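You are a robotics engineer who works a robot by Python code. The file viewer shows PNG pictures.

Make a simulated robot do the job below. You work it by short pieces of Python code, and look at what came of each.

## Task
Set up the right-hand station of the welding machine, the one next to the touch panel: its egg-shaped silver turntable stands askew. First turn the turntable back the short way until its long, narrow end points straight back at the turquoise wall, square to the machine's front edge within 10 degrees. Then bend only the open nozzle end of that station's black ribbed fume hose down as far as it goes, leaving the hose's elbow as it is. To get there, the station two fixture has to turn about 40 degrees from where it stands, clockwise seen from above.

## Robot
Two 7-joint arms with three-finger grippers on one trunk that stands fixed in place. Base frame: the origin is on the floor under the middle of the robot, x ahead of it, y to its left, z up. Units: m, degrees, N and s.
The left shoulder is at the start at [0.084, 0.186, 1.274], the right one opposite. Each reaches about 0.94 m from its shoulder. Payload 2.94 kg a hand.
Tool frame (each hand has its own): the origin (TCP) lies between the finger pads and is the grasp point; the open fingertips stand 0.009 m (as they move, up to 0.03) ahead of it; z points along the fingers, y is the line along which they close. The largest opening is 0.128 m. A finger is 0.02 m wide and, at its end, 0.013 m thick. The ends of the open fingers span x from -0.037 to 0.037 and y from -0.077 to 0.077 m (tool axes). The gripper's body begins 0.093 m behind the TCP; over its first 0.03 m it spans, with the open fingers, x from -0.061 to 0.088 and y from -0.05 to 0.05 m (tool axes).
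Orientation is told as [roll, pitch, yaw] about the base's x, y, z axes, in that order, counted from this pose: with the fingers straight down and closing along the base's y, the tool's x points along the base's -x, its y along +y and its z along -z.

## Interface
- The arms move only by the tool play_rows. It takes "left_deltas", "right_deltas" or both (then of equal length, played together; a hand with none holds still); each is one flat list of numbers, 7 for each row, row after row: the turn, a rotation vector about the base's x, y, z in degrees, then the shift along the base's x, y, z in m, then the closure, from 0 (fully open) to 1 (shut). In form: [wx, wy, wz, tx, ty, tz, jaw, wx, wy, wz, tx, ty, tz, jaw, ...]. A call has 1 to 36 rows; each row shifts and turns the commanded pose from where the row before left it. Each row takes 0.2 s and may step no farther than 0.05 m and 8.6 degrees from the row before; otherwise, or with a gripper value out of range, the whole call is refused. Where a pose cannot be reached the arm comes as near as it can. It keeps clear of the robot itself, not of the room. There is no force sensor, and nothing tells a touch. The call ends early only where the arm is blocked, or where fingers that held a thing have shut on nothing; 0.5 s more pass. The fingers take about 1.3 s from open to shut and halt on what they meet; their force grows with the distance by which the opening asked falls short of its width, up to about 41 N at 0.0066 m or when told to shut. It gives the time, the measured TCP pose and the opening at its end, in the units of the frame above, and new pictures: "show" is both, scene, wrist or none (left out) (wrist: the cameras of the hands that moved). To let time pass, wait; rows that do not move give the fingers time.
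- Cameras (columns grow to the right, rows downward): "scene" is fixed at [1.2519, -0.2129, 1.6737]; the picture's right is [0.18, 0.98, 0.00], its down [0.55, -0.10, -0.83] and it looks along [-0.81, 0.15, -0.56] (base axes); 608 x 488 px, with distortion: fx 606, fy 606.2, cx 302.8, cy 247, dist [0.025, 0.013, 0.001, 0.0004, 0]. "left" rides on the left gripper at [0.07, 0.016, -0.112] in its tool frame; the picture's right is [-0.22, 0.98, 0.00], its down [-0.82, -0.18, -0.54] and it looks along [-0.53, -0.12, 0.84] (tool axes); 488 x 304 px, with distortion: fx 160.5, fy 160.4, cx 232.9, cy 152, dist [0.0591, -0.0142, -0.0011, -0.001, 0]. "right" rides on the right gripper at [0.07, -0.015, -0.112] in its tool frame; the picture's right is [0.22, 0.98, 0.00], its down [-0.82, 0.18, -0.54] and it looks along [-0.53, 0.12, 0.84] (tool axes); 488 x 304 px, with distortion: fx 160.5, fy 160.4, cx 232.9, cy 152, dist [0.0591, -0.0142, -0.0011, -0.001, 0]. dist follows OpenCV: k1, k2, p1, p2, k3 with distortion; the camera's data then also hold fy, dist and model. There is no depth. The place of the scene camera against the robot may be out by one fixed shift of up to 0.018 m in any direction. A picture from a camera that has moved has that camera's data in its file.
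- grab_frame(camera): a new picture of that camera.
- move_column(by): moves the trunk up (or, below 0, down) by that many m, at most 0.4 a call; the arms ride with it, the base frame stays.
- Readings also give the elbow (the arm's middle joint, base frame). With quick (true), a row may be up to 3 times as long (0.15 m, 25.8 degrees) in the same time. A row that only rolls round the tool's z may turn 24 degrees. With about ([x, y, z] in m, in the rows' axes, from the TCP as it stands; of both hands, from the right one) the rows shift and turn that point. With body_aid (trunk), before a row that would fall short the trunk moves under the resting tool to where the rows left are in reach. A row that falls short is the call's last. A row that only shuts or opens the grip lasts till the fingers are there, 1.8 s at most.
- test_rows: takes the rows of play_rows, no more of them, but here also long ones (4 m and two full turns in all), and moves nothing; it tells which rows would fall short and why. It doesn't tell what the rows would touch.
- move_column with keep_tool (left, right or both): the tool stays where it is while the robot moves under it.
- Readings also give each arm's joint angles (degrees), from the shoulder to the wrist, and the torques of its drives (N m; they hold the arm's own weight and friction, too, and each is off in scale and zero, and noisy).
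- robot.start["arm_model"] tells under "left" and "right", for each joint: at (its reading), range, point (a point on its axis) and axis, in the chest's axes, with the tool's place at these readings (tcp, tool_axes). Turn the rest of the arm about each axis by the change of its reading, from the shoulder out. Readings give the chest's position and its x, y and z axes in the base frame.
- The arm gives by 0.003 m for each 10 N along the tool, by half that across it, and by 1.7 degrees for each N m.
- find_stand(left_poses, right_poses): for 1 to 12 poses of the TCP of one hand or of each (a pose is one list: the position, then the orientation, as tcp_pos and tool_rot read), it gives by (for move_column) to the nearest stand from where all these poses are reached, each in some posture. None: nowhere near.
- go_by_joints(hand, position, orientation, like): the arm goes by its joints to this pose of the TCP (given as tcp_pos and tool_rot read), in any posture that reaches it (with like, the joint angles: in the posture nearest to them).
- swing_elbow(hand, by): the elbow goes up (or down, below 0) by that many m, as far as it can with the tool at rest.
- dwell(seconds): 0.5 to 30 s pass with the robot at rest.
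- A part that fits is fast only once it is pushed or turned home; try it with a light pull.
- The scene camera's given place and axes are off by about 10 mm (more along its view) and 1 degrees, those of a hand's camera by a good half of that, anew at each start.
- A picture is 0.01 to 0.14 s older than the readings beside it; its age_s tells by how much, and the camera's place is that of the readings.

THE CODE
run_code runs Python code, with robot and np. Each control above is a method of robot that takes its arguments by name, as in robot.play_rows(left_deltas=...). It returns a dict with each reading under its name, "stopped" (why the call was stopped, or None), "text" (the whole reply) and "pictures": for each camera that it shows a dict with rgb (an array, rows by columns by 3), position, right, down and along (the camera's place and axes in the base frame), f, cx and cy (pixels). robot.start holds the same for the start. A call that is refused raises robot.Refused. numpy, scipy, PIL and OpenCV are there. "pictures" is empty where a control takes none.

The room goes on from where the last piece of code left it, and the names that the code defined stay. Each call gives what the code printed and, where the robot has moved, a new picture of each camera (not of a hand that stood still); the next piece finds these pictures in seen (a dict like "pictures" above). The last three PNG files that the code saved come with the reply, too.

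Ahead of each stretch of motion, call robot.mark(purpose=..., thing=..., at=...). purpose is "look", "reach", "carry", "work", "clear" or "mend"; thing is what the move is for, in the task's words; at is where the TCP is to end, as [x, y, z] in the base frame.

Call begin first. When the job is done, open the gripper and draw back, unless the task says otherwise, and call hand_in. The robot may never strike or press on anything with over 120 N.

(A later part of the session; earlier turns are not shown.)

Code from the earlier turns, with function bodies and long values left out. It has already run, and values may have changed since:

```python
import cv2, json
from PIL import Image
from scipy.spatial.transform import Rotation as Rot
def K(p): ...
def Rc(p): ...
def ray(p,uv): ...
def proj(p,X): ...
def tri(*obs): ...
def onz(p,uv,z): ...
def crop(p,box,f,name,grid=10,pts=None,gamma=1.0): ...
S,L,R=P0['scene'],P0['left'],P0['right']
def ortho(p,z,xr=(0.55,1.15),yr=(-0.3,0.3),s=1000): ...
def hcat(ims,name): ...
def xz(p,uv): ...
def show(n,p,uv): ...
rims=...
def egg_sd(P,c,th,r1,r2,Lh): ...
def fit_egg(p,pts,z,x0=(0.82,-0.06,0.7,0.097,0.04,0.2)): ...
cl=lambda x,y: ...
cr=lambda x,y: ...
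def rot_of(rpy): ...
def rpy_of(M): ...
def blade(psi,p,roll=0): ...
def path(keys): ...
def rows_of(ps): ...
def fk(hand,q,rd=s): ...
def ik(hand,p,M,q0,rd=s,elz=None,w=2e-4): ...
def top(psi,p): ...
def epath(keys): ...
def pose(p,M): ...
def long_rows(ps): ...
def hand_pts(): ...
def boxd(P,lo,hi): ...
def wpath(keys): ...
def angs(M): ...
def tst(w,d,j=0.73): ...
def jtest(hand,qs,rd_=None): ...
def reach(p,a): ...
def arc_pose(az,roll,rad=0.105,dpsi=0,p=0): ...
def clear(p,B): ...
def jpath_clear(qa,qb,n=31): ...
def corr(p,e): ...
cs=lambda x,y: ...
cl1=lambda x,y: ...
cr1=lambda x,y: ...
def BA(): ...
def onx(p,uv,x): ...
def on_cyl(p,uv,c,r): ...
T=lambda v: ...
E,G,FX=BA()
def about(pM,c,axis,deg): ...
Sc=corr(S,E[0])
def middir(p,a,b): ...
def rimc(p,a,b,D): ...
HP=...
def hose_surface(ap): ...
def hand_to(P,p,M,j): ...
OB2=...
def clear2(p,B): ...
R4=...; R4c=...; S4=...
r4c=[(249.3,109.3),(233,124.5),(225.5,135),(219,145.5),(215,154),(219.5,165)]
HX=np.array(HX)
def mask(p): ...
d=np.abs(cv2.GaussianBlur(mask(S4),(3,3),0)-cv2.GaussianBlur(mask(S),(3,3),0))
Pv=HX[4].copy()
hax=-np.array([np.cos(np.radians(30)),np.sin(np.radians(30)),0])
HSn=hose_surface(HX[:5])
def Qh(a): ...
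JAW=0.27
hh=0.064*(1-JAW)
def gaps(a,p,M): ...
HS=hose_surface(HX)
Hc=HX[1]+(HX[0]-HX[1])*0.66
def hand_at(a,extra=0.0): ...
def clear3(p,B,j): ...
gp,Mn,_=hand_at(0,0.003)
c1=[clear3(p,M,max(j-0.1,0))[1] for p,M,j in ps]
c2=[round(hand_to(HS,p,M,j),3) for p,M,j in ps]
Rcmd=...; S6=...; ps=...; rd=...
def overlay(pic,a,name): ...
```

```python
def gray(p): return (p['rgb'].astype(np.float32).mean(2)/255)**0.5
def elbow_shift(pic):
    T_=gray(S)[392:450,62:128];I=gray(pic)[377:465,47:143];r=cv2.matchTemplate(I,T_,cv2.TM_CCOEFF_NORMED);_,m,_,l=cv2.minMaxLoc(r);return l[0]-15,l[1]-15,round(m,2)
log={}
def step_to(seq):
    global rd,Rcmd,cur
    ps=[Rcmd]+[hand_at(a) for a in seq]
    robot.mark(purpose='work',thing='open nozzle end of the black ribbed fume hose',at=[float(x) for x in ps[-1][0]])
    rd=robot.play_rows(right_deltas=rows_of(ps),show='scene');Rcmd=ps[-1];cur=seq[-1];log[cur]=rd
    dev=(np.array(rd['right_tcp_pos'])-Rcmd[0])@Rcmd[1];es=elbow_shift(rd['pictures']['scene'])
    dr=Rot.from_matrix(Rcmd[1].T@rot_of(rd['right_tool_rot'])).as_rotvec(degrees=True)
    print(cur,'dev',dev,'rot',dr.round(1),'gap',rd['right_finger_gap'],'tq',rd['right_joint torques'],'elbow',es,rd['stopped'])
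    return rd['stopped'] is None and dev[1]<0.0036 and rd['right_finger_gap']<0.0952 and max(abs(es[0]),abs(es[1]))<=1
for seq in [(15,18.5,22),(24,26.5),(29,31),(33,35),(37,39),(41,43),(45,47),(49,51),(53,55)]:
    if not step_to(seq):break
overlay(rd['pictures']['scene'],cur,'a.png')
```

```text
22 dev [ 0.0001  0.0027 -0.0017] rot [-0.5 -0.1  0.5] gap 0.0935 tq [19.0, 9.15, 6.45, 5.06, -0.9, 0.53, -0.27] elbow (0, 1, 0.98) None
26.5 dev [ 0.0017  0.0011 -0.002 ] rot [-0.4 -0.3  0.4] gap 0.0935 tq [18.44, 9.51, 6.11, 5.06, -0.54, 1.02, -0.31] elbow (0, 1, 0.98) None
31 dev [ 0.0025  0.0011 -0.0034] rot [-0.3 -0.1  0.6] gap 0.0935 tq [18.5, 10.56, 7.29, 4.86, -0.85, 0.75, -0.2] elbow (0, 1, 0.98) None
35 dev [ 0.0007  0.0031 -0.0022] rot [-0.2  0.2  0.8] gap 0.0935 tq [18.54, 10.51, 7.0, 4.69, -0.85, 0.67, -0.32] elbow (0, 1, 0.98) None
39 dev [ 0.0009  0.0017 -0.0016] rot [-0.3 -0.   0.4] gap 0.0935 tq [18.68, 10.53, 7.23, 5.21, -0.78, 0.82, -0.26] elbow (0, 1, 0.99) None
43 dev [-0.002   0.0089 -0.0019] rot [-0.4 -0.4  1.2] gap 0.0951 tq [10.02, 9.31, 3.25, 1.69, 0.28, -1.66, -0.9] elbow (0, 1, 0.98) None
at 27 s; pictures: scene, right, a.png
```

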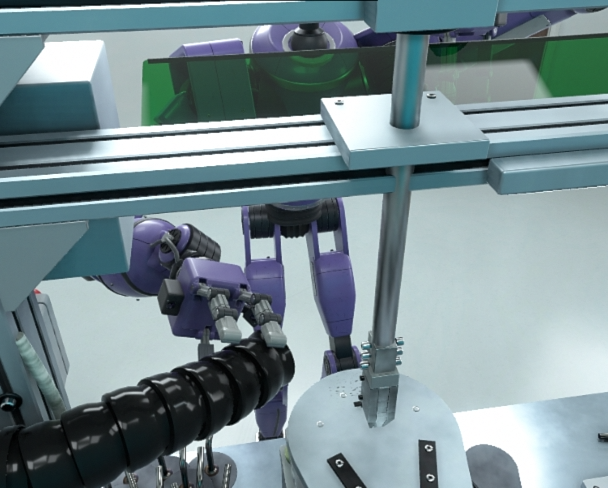

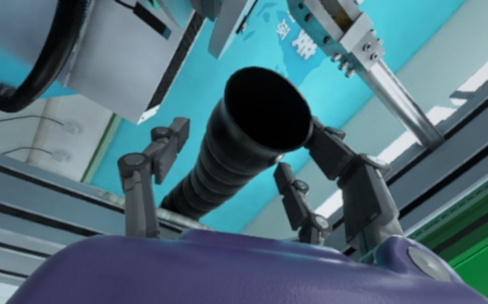

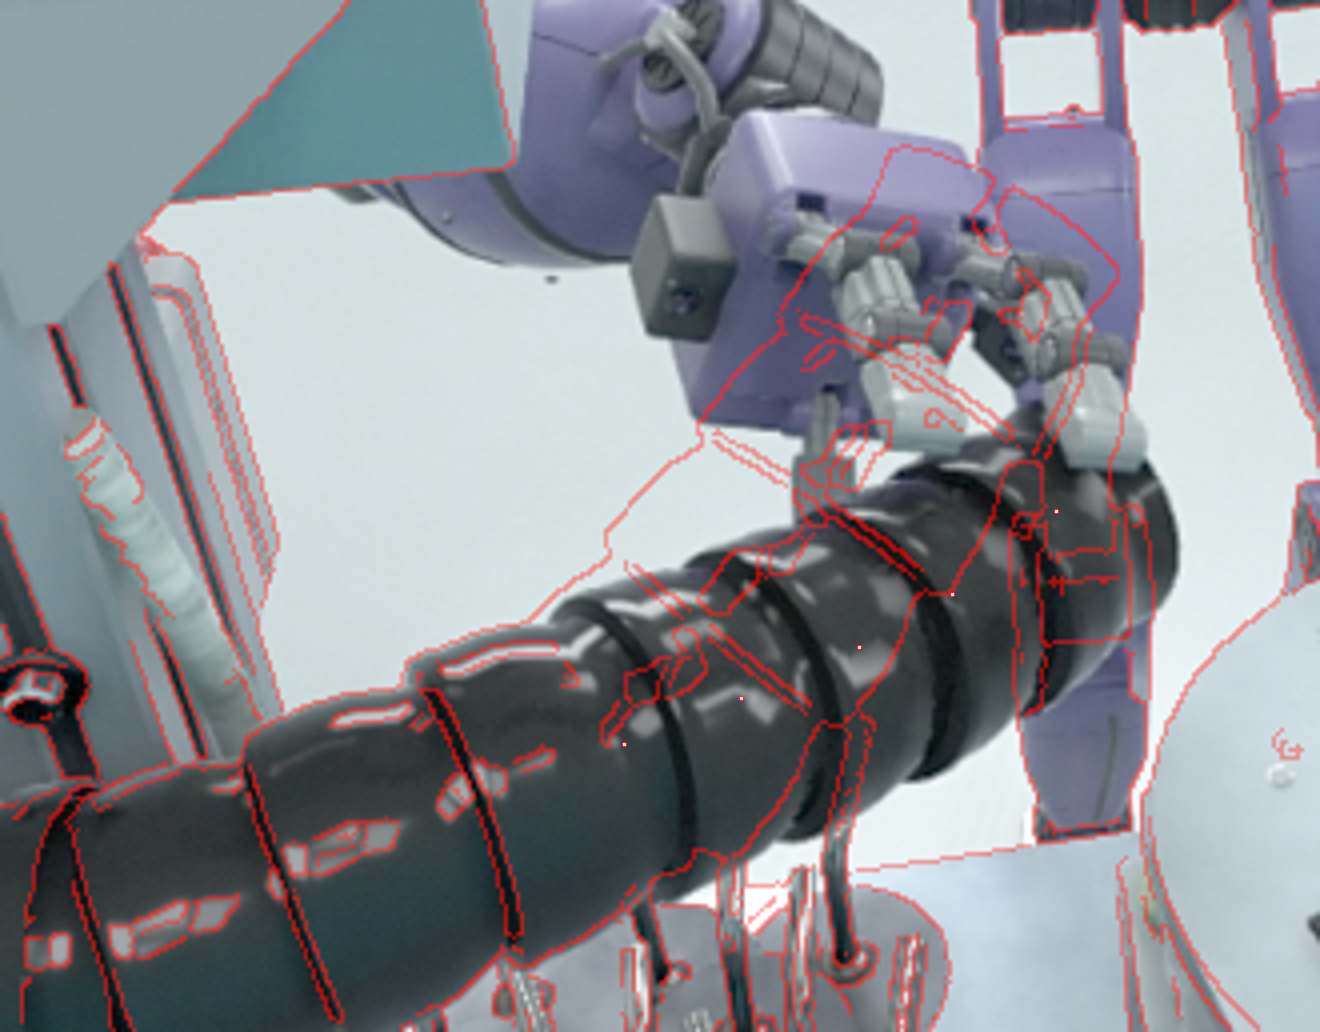

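```python
S7=rd['pictures']['scene']
def noz_shift(a,b):
    T_=gray(a)[365:430,205:270];I=gray(b)[350:445,190:285];r=cv2.matchTemplate(I,T_,cv2.TM_CCOEFF_NORMED);_,m,_,l=cv2.minMaxLoc(r);return l[0]-15,l[1]-15,round(m,2)
sc=lambda k:log[k]['pictures']['scene']
print('31->35',noz_shift(sc(31),sc(35)),'35->39',noz_shift(sc(35),sc(39)),'39->43',noz_shift(sc(39),sc(43)))
pc,Mc,_=Rcmd;a0=angs(Mc);pl=pc+Mc[:,1]*0.015
ps=[Rcmd,(pc+Mc[:,1]*0.012,Mc,0.0)]+epath([(0,pl,a0,0),(1,pl-Mc[:,2]*0.012,a0,0),(4,pl-Mc[:,2]*0.10,a0,0),(7,(0.565,-0.225,1.195),(a0[0]+3,0,-12),0)])
t=robot.test_rows(right_deltas=rows_of(ps))['text'];print(t,min(clear3(*x)[1] for x in ps))
if t.startswith('every'):
    robot.mark(purpose='clear',thing='open nozzle end of the black ribbed fume hose',at=[float(x) for x in ps[-1][0]])
    rd=robot.play_rows(right_deltas=rows_of(ps),show='both');Rcmd=ps[-1];print(rd['text'])
    import time;time.sleep(2)
    S8=robot.grab_frame(camera='scene')['pictures']['scene'];lf=robot.grab_frame(camera='left')['pictures']['left']
    print('nozzle since stop',noz_shift(S7,S8),'elbow since start',elbow_shift(S8))
    overlay(S8,40,'a.png')
    hcat([ortho(corr(S8,E[0]),1.126,xr=(0.68,1.1),yr=(-0.22,0.1),s=2000),ortho(corr(lf,E[1]),1.124,xr=(0.68,1.1),yr=(-0.22,0.1),s=2000)],'b.png')
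```

```text
31->35 (0, 3, 0.97) 35->39 (0, 3, 0.97) 39->43 (0, 1, 0.99)
every row is in reach 0.059
t: 29.4
left_tcp_pos: [0.43, 0.1538, 1.3441]
left_tool_rot: [-10.6, -10.5, 42.6]
left_finger_gap: 0.035
left_joint angles: [155.6, 85.0, -85.3, 117.9, -58.8, 98.1, -70.6]
left_joint torques: [13.03, -3.6, 7.18, -6.37, -0.34, -0.3, 0.21]
left_elbow: [0.2416, 0.4506, 1.4686]
right_tcp_pos: [0.5638, -0.2252, 1.1954]
right_tool_rot: [89.8, -12.1, -76.2]
right_finger_gap: 0.1278
right_joint angles: [22.6, 57.7, 7.3, 143.2, 13.4, -47.1, 126.0]
right_joint torques: [10.88, 11.12, 7.59, 4.62, -1.34, 1.33, -0.15]
right_elbow: [0.1254, -0.4973, 1.0414]
right joints allow a turn about the tool's z of: [100.0, -360.0]
trunk travel left (down, up): [-0.456, 0.091]
chest position: [0.0424, 0.0007, 1.249]
chest axes: [[0.9164, 0.0, -0.4002], [0.0, 1.0, 0.0], [0.4002, 0.0, 0.9164]]
nozzle since stop (0, 0, 1.0) elbow since start (0, 1, 0.99)
at 29 s; pictures: scene, right, a.png, b.png
```

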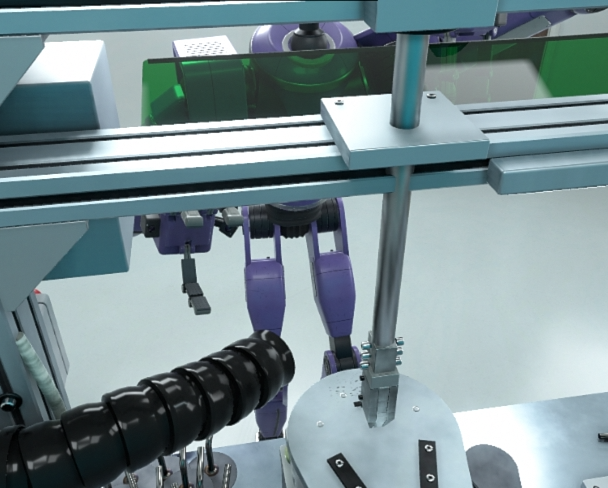

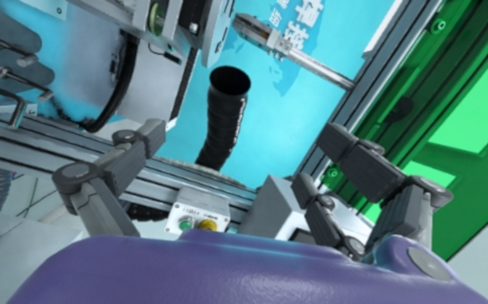

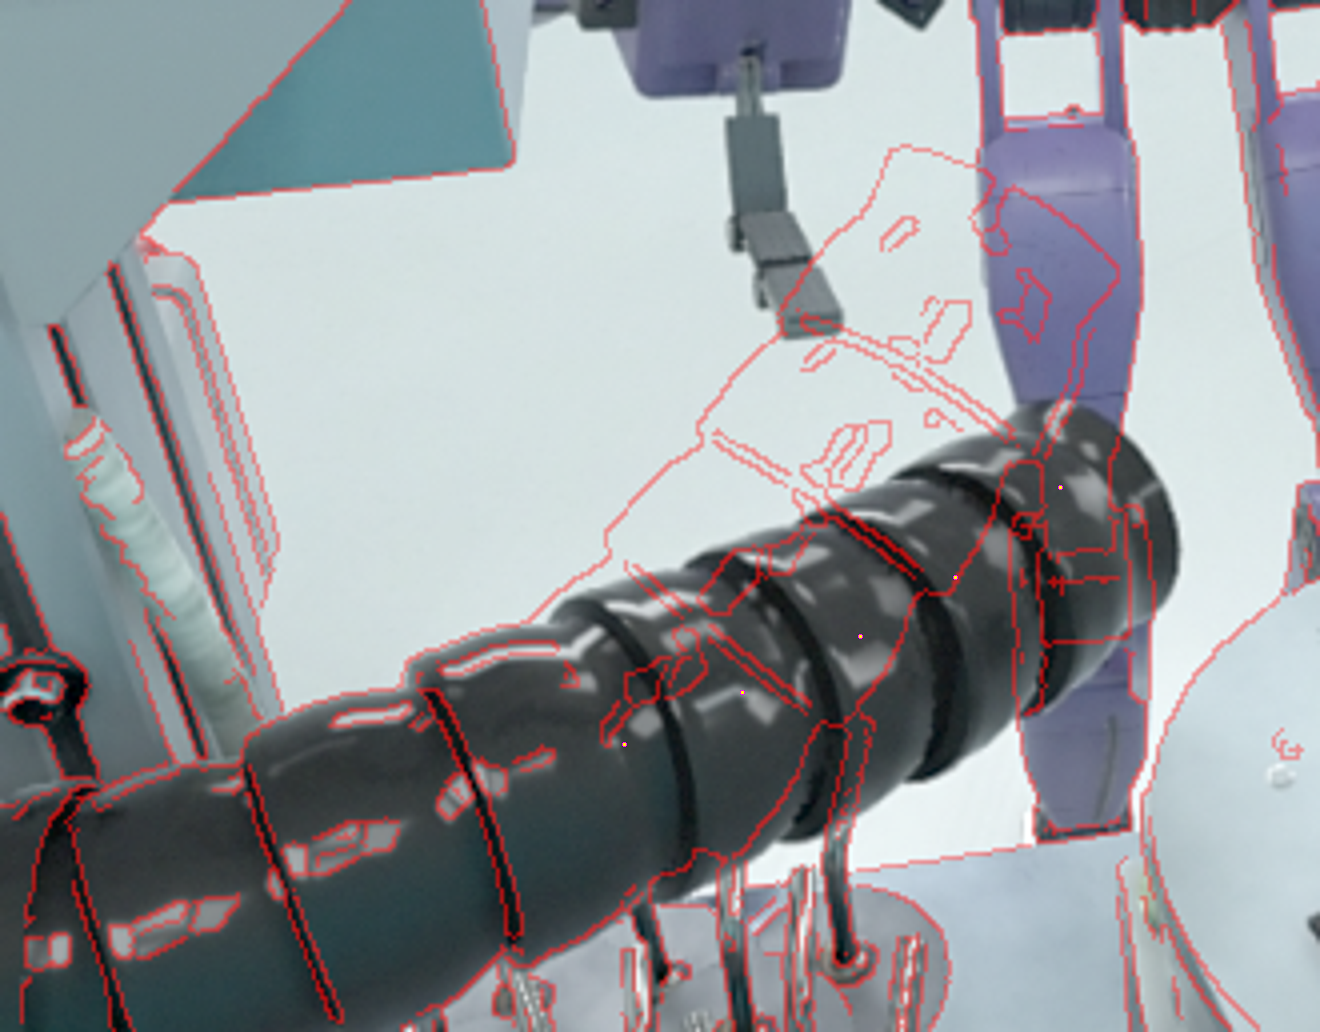

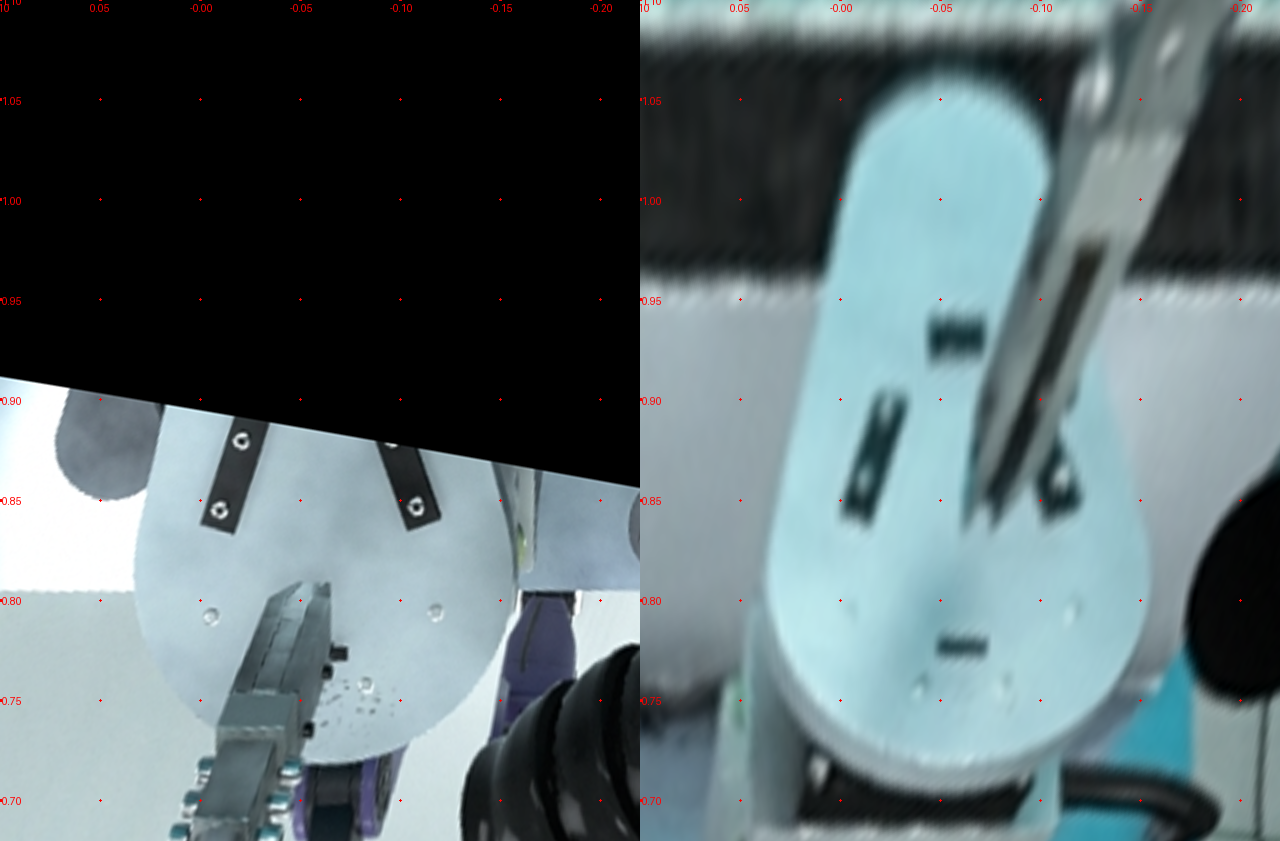

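```python
robot.mark(purpose='clear',thing='left hand',at=[float(x) for x in rd['left_tcp_pos']])
rd=robot.play_rows(left_deltas=[0,0,0,0,0,0,0.0],show='scene');print(rd['stopped'],rd['left_finger_gap'],rd['right_finger_gap'],rd['left_tcp_pos'])
print(noz_shift(S7,rd['pictures']['scene']),elbow_shift(rd['pictures']['scene']))
```

```text
None 0.1281 0.1278 [0.4304, 0.1538, 1.3436]
(0, 0, 1.0) (0, 1, 0.99)
at 31 s; pictures: scene, left
```

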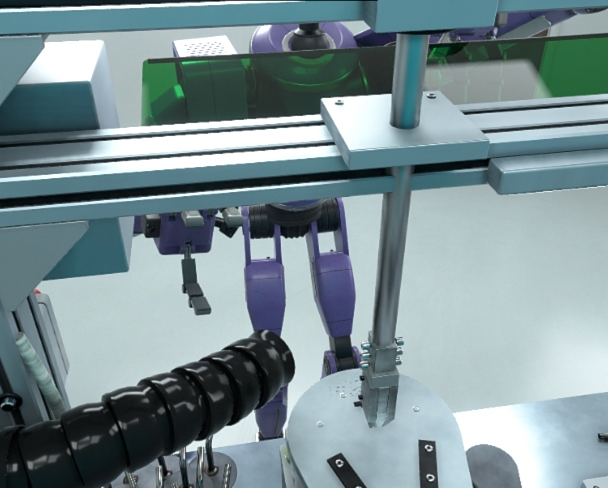

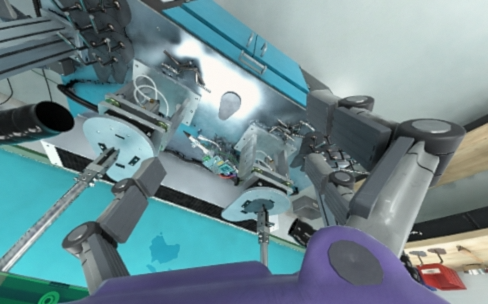

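Request:
hand_in()

```text
Handed in.
```

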